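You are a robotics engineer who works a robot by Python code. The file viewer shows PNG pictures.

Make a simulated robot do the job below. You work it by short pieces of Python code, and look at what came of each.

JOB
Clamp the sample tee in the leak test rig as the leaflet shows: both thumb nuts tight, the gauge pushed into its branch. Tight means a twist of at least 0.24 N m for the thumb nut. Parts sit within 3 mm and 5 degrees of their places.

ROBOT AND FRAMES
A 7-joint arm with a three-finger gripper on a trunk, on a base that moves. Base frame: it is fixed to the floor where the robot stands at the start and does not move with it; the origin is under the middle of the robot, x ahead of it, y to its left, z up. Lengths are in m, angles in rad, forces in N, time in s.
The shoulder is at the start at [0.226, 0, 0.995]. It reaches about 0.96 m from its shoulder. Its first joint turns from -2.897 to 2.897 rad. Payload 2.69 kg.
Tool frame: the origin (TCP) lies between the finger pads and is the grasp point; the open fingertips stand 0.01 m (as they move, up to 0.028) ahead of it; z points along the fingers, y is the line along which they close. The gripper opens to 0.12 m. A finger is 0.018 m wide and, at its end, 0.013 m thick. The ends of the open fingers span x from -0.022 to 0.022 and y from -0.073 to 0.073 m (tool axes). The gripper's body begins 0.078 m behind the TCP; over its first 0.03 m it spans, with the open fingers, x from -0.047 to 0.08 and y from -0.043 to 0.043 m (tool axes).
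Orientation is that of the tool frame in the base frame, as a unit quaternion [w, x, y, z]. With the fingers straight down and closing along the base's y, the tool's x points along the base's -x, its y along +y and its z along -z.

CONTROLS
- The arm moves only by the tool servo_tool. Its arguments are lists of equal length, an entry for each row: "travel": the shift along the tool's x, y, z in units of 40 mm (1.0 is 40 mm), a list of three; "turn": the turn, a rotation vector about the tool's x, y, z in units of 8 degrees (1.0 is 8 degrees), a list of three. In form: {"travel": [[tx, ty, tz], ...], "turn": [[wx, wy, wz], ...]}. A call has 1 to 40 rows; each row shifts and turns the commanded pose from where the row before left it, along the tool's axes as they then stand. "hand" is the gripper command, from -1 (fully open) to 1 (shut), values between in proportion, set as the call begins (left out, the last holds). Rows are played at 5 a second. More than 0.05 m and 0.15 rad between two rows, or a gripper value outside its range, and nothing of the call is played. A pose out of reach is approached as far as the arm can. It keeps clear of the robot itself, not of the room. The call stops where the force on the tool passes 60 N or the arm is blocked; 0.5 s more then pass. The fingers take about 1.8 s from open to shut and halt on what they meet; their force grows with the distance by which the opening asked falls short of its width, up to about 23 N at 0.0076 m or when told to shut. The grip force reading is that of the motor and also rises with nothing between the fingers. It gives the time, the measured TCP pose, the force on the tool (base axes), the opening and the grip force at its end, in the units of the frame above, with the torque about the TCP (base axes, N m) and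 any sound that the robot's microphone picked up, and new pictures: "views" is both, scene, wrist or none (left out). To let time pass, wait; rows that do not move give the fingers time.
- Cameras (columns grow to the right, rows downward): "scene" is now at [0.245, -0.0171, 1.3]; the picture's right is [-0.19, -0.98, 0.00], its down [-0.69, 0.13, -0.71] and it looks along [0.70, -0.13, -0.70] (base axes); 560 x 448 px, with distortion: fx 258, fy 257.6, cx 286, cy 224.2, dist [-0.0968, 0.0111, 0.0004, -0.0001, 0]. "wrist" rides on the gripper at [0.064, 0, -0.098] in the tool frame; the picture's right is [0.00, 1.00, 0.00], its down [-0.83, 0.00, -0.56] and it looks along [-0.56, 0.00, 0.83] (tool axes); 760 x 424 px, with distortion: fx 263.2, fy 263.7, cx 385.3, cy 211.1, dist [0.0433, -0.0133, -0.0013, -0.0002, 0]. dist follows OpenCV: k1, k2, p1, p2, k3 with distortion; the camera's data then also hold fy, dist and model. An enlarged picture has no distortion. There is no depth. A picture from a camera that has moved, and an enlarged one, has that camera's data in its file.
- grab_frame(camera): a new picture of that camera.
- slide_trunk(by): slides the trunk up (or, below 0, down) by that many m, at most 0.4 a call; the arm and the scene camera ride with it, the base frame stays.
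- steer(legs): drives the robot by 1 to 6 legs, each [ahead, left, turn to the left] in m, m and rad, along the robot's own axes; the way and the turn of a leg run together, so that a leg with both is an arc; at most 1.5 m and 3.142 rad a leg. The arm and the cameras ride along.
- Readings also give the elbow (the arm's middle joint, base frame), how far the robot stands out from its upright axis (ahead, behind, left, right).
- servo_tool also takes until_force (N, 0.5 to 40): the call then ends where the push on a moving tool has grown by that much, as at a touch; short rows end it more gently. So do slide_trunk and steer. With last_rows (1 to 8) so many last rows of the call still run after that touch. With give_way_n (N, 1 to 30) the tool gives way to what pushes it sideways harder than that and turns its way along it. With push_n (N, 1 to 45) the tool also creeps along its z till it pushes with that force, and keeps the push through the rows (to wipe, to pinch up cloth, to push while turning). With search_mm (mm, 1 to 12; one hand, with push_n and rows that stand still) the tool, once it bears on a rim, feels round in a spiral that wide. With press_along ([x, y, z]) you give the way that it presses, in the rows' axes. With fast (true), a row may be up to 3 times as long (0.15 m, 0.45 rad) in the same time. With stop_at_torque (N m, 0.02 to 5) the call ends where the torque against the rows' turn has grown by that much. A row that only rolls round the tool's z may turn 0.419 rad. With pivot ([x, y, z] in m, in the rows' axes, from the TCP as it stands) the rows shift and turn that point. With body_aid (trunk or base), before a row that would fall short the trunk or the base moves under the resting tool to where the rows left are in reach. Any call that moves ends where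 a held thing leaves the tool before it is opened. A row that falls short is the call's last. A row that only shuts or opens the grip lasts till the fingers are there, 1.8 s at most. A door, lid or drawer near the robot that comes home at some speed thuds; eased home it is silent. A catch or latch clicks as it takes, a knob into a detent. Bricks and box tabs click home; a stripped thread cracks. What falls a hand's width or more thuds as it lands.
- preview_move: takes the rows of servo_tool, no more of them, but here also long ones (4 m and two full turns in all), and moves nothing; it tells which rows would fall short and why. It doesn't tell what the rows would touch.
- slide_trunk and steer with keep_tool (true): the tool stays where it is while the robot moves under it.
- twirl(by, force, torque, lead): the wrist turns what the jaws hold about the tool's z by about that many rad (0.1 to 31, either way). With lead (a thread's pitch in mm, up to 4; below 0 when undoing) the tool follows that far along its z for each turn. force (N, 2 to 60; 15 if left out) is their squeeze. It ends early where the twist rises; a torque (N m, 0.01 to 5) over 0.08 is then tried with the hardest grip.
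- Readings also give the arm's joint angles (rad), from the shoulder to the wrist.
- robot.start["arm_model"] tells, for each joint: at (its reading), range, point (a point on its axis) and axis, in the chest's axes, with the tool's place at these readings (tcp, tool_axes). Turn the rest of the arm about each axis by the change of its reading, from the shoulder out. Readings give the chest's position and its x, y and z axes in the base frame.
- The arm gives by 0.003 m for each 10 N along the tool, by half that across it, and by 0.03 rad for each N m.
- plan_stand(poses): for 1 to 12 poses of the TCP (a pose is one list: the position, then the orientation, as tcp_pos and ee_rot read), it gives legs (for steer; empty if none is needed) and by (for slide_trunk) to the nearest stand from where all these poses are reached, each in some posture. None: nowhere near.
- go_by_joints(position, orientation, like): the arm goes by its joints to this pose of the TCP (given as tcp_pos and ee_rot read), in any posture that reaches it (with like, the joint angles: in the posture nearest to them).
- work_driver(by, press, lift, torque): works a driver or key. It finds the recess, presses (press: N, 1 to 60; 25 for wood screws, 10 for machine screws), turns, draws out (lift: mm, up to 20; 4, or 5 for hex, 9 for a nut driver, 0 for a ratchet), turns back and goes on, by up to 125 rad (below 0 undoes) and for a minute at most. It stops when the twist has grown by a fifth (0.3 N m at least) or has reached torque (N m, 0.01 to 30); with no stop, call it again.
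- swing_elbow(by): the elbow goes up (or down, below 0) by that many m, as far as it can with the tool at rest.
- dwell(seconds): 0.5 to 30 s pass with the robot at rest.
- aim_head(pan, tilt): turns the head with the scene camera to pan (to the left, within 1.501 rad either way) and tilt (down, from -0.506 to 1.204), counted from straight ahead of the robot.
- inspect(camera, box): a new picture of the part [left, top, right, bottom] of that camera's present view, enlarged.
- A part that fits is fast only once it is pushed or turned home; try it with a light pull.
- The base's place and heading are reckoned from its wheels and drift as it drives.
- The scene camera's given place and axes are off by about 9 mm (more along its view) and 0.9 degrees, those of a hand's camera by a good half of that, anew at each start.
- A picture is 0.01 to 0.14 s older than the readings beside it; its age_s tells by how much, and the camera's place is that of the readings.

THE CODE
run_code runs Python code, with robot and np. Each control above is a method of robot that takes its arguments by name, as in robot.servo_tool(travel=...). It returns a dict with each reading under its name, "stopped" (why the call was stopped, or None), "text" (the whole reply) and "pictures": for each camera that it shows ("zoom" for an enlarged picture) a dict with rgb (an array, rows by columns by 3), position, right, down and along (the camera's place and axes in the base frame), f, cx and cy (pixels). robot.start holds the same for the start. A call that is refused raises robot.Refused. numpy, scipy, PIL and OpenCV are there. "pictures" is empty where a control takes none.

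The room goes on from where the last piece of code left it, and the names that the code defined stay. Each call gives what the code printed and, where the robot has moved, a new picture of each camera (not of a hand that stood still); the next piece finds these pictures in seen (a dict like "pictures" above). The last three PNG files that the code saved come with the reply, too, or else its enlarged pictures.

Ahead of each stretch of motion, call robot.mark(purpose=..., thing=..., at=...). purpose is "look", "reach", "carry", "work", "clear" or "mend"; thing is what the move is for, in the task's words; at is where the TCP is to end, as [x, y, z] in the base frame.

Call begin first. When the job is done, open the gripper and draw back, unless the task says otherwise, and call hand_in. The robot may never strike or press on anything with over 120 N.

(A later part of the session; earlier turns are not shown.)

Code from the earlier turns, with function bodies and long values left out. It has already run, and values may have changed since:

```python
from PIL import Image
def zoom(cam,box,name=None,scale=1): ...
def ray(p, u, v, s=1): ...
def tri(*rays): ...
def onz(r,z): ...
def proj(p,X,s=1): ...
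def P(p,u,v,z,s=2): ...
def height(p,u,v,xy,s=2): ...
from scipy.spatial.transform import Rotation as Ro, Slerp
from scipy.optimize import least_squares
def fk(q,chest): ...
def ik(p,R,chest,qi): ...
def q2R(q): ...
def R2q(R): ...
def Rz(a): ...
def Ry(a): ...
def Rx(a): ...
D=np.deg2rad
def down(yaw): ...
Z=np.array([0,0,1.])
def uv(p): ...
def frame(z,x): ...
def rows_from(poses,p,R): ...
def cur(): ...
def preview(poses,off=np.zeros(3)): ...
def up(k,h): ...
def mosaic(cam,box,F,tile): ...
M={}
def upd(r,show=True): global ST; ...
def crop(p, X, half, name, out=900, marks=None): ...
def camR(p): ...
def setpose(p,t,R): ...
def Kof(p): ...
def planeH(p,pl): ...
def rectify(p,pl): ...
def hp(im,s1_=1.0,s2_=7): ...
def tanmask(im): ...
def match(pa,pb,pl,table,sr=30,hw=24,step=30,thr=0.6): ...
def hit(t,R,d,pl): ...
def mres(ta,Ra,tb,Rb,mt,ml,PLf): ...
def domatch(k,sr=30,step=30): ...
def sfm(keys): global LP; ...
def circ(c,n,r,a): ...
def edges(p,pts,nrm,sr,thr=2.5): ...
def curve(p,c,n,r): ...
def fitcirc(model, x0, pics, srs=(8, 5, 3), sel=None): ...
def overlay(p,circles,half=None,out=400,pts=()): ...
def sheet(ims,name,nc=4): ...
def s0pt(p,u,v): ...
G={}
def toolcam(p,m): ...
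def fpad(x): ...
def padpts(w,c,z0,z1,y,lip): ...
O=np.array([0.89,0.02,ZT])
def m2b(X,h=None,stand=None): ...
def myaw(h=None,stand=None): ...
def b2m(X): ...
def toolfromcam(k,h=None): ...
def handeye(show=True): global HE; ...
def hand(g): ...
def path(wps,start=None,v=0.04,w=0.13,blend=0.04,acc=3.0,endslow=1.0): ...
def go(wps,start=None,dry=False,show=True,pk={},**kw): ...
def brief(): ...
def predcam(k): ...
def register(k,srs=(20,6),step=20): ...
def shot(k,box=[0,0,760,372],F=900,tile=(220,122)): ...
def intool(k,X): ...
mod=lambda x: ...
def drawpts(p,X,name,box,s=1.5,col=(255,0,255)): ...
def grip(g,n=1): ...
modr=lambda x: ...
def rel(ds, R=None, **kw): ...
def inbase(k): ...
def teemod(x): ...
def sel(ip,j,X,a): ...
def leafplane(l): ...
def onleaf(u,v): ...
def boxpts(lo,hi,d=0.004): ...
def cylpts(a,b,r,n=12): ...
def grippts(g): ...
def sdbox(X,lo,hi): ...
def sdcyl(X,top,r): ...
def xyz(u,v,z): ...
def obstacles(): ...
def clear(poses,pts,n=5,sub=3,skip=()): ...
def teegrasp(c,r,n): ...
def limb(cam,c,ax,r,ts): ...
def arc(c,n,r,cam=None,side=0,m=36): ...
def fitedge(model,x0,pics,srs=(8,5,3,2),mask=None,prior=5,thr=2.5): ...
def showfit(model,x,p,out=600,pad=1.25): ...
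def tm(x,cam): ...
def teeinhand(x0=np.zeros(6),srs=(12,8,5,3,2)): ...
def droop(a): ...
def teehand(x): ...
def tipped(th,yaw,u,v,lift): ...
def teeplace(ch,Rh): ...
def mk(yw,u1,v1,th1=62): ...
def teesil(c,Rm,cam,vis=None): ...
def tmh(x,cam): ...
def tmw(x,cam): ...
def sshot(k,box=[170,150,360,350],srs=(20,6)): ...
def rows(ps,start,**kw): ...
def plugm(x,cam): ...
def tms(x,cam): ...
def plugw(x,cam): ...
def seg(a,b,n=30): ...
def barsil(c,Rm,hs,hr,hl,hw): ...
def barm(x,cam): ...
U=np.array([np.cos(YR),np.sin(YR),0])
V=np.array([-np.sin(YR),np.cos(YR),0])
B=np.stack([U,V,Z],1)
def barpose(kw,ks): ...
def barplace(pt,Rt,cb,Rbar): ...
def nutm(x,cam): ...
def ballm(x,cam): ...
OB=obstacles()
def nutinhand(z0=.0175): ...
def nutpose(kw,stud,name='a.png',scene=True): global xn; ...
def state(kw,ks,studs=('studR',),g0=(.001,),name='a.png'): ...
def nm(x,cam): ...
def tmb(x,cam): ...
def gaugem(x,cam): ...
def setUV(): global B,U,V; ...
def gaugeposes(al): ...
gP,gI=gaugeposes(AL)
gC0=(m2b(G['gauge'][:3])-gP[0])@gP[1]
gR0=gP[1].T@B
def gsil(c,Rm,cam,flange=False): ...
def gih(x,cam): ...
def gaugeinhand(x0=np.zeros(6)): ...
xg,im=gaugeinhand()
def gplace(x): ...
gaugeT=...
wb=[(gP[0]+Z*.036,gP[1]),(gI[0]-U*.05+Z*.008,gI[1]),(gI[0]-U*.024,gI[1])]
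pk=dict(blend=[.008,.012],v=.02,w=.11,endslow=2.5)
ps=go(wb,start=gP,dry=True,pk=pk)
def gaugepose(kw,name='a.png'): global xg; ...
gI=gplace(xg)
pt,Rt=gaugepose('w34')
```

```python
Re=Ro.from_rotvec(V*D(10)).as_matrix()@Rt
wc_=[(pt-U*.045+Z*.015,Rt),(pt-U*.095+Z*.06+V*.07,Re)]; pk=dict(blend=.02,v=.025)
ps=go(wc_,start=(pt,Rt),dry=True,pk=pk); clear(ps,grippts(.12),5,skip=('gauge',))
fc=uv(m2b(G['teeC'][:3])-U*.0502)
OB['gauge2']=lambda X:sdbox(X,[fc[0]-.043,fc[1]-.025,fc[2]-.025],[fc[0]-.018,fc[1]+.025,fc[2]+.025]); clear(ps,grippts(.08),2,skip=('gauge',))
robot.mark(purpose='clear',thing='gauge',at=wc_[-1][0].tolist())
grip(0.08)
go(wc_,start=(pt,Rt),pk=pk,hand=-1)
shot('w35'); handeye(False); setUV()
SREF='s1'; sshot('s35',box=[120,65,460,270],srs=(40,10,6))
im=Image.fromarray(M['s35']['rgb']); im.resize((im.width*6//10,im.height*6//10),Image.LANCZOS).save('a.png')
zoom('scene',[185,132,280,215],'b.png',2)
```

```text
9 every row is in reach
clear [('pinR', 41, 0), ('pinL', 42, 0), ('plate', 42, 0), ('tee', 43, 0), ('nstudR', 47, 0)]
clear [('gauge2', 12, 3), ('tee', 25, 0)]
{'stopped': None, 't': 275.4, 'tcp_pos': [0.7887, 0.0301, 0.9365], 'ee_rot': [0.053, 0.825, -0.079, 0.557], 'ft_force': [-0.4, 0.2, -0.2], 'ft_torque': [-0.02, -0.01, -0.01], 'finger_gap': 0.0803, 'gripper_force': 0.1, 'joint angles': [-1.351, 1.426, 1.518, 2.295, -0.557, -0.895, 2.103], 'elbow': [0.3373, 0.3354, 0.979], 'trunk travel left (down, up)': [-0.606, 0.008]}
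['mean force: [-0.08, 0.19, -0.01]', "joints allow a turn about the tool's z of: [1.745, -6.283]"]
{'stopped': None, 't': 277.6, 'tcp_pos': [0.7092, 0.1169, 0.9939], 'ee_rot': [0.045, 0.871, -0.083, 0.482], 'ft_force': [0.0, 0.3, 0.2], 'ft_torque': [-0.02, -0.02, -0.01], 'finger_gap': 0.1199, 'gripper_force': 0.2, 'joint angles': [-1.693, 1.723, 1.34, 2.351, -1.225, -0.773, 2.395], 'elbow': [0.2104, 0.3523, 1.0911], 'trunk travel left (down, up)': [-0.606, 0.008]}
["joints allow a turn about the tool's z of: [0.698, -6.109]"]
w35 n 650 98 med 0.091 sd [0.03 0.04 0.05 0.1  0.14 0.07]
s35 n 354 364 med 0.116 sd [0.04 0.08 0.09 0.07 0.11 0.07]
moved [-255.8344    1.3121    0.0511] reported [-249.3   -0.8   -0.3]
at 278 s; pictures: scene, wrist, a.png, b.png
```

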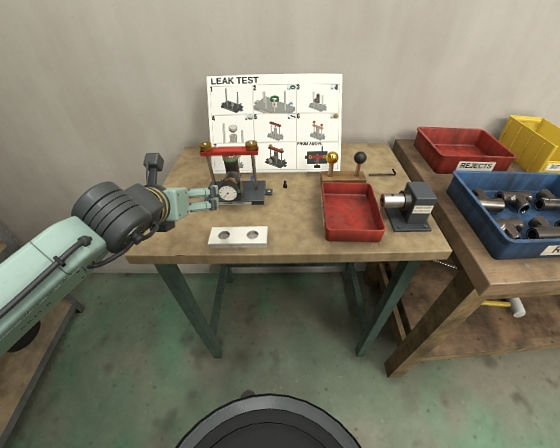

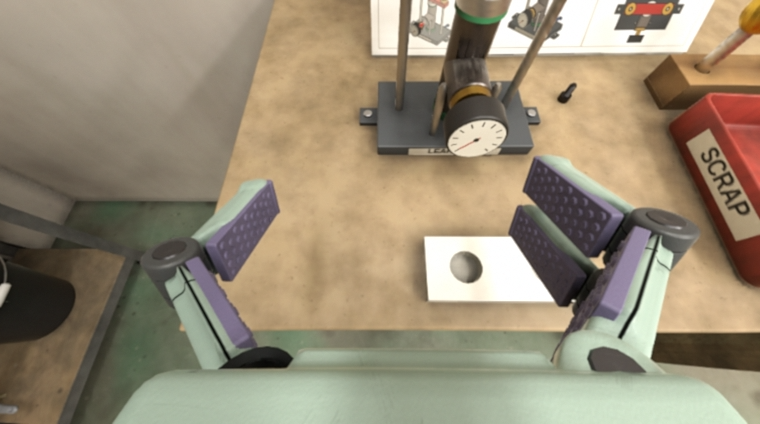

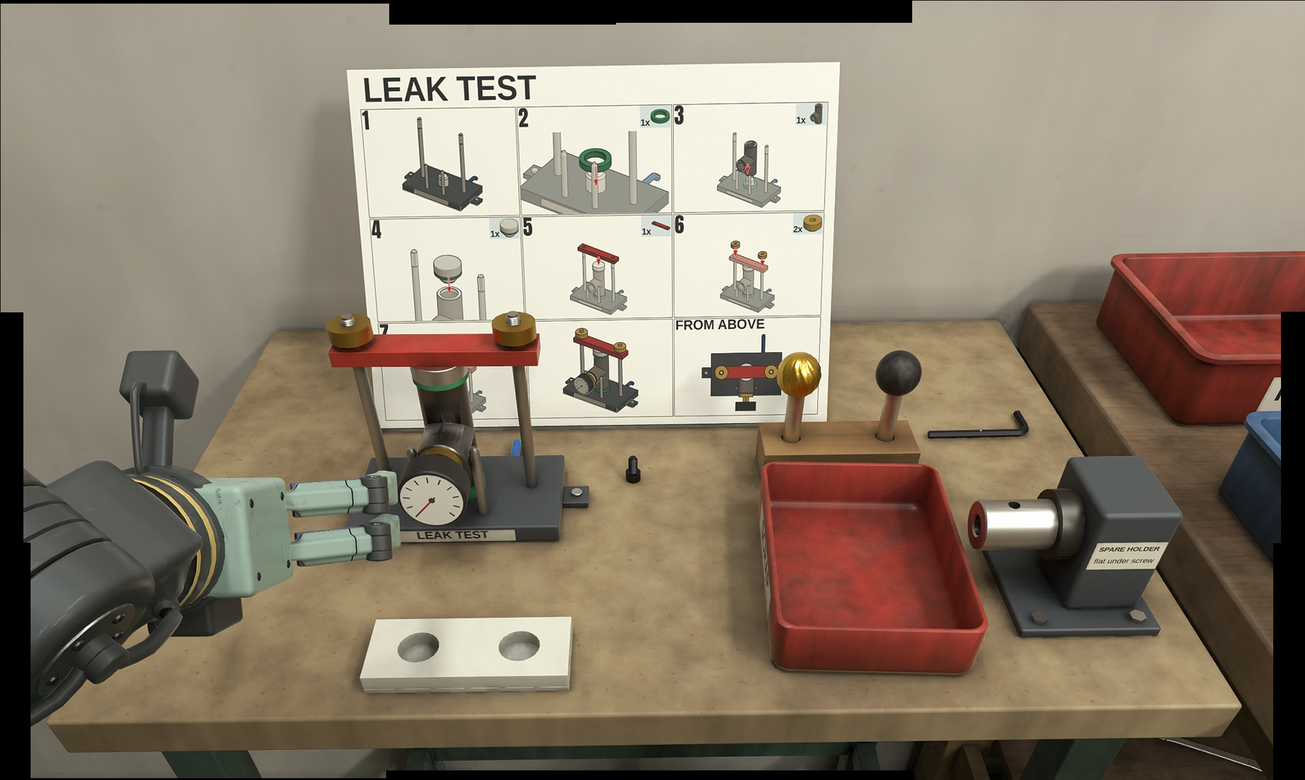

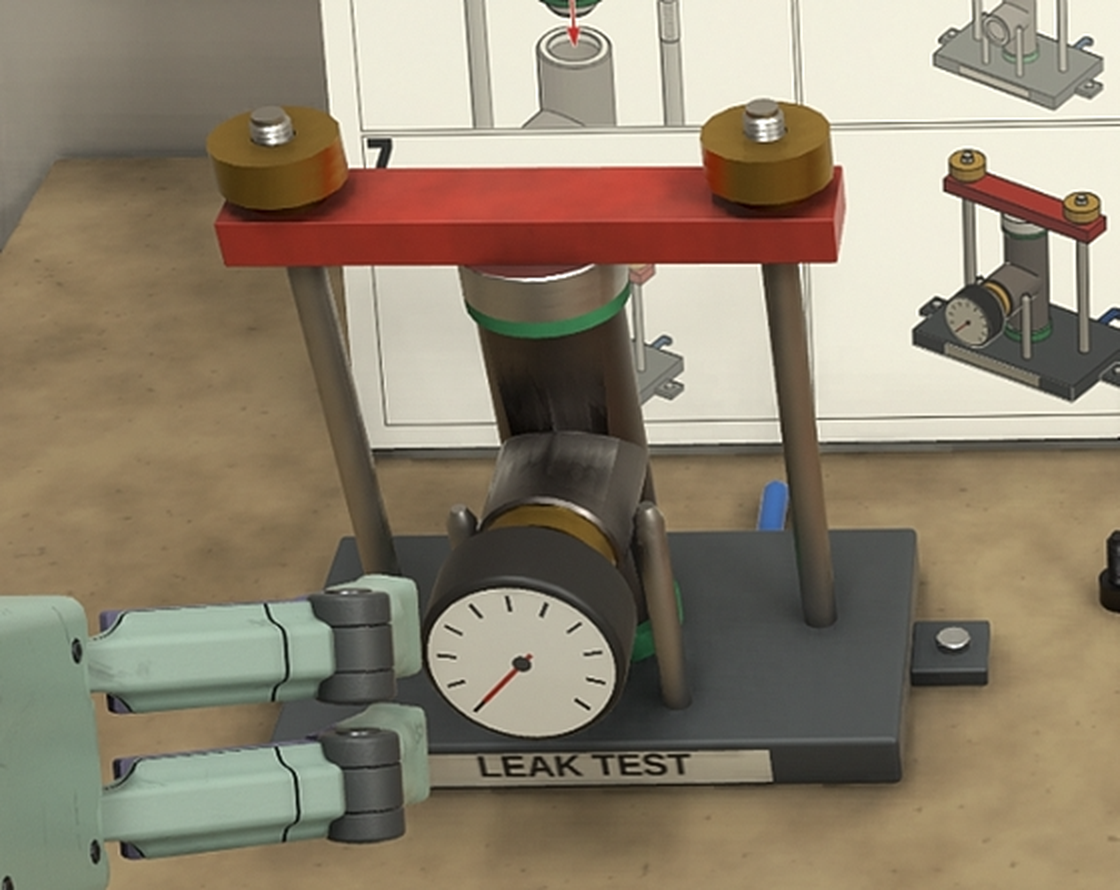

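```python
ZB=m2b(O)[2]; sp=m2b(G['spigot'][:3]); cn=np.array([sp[0],sp[1],ZB+.0718])-U*(.0502+.0425); Rn=np.stack([Z,V,-U],1)
def gw(x,cam): return gsil(cn+x[:3],Ro.from_rotvec(x[3:]).as_matrix()@Rn,cam,True)
pics=[inbase('s35'),inbase('w35')]; x=fitedge(gw,np.zeros(6),pics,srs=(6,3,2,1.5)); print('gauge off mm',x[:3]@B*1000,'deg',np.rad2deg(x[3:]@B))
ims=[showfit(gw,x,p,400) for p in pics]
for s_ in('studL','studR'):
    c=m2b(G[s_][:3]); c[2]=ZB+.163
    def nm(y,cam): return [arc(c+Z*y[0],Z,y[1])]
    for k in('s26','s27','s29','s35'):
        print(s_,k,end=' '); y=fitedge(nm,[0,.0158],[inbase(k)],srs=(5,3,2))
    ims.append(showfit(nm,y,inbase('s35'),400,1.8))
sheet(ims,'a.png',4)
```

```text
fit [ 0.0005  0.0005 -0.0001 -0.0077  0.0023 -0.0038] med 0.25 480
gauge off mm [ 0.3697  0.6083 -0.1244] deg [-0.4557  0.0499 -0.218 ]
studL s26 fit [0.0006 0.0158] med 0.19 74
studL s27 fit [0.0003 0.0158] med 0.24 48
studL s29 fit [0.0005 0.0158] med 0.29 73
studL s35 fit [0.0003 0.0158] med 0.15 73
studR s26 fit [-0.0005  0.0158] med 0.2 72
studR s27 fit [-0.0004  0.0158] med 0.21 72
studR s29 fit [-0.0005  0.0158] med 0.35 54
studR s35 fit [-0.0005  0.0158] med 0.19 72
at 278 s; pictures: a.png
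```

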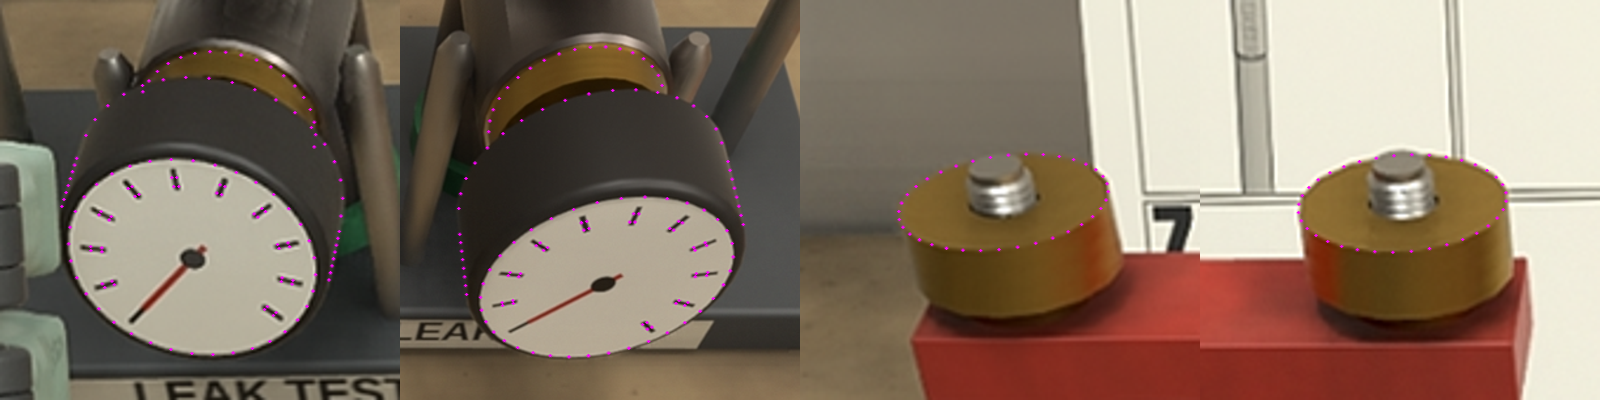

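```python
def phase(k,s_,dz):
    p=inbase(k); c=m2b(G[s_][:3]); c[2]=ZB+.163+dz; a=np.linspace(0,2*np.pi,360,endpoint=False)
    d=np.outer(np.cos(a),U)+np.outer(np.sin(a),V); q=proj(p,c+d*.0158); q2=proj(p,c+d*.0168); t=np.roll(q,-1,0)-np.roll(q,1,0); t/=np.linalg.norm(t,axis=1)[:,None]; nr=np.stack([t[:,1],-t[:,0]],1)
    sc=((q2-q)*nr).sum(1); e,ok=edges(p,q,nr,max(2,int(abs(sc).mean()*.6))); r_=((e-q)*nr).sum(1)
    A=np.stack([np.cos(16*a),np.sin(16*a),a*0+1]+[f(n*a) for n in(1,2,3) for f in(np.cos,np.sin)],1)*sc[:,None]
    s=least_squares(lambda x:(A@x-r_)[ok],np.zeros(9),loss='cauchy',f_scale=.4)
    return round(float(np.rad2deg(np.arctan2(s.x[1],s.x[0]))/16),1),round(float(np.hypot(*s.x[:2])),3)
print('L',[(k,phase(k,'studL',.0003)) for k in('w26','w27','w28','s29','s35')])
print('R',[(k,phase(k,'studR',-.0005)) for k in('w22','w24','s26','s27','w28','w29','s35')])
```

```text
L [('w26', (5.8, 0.116)), ('w27', (1.4, 0.119)), ('w28', (1.5, 0.117)), ('s29', (1.4, 0.101)), ('s35', (1.4, 0.102))]
R [('w22', (-9.7, 0.119)), ('w24', (-9.8, 0.114)), ('s26', (-8.9, 0.115)), ('s27', (-8.5, 0.12)), ('w28', (-8.7, 0.121)), ('w29', (-8.9, 0.119)), ('s35', (-8.5, 0.092))]
at 278 s; pictures: none, as the robot has not moved
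```

Request:
hand_in()

```text
Handed in.
```

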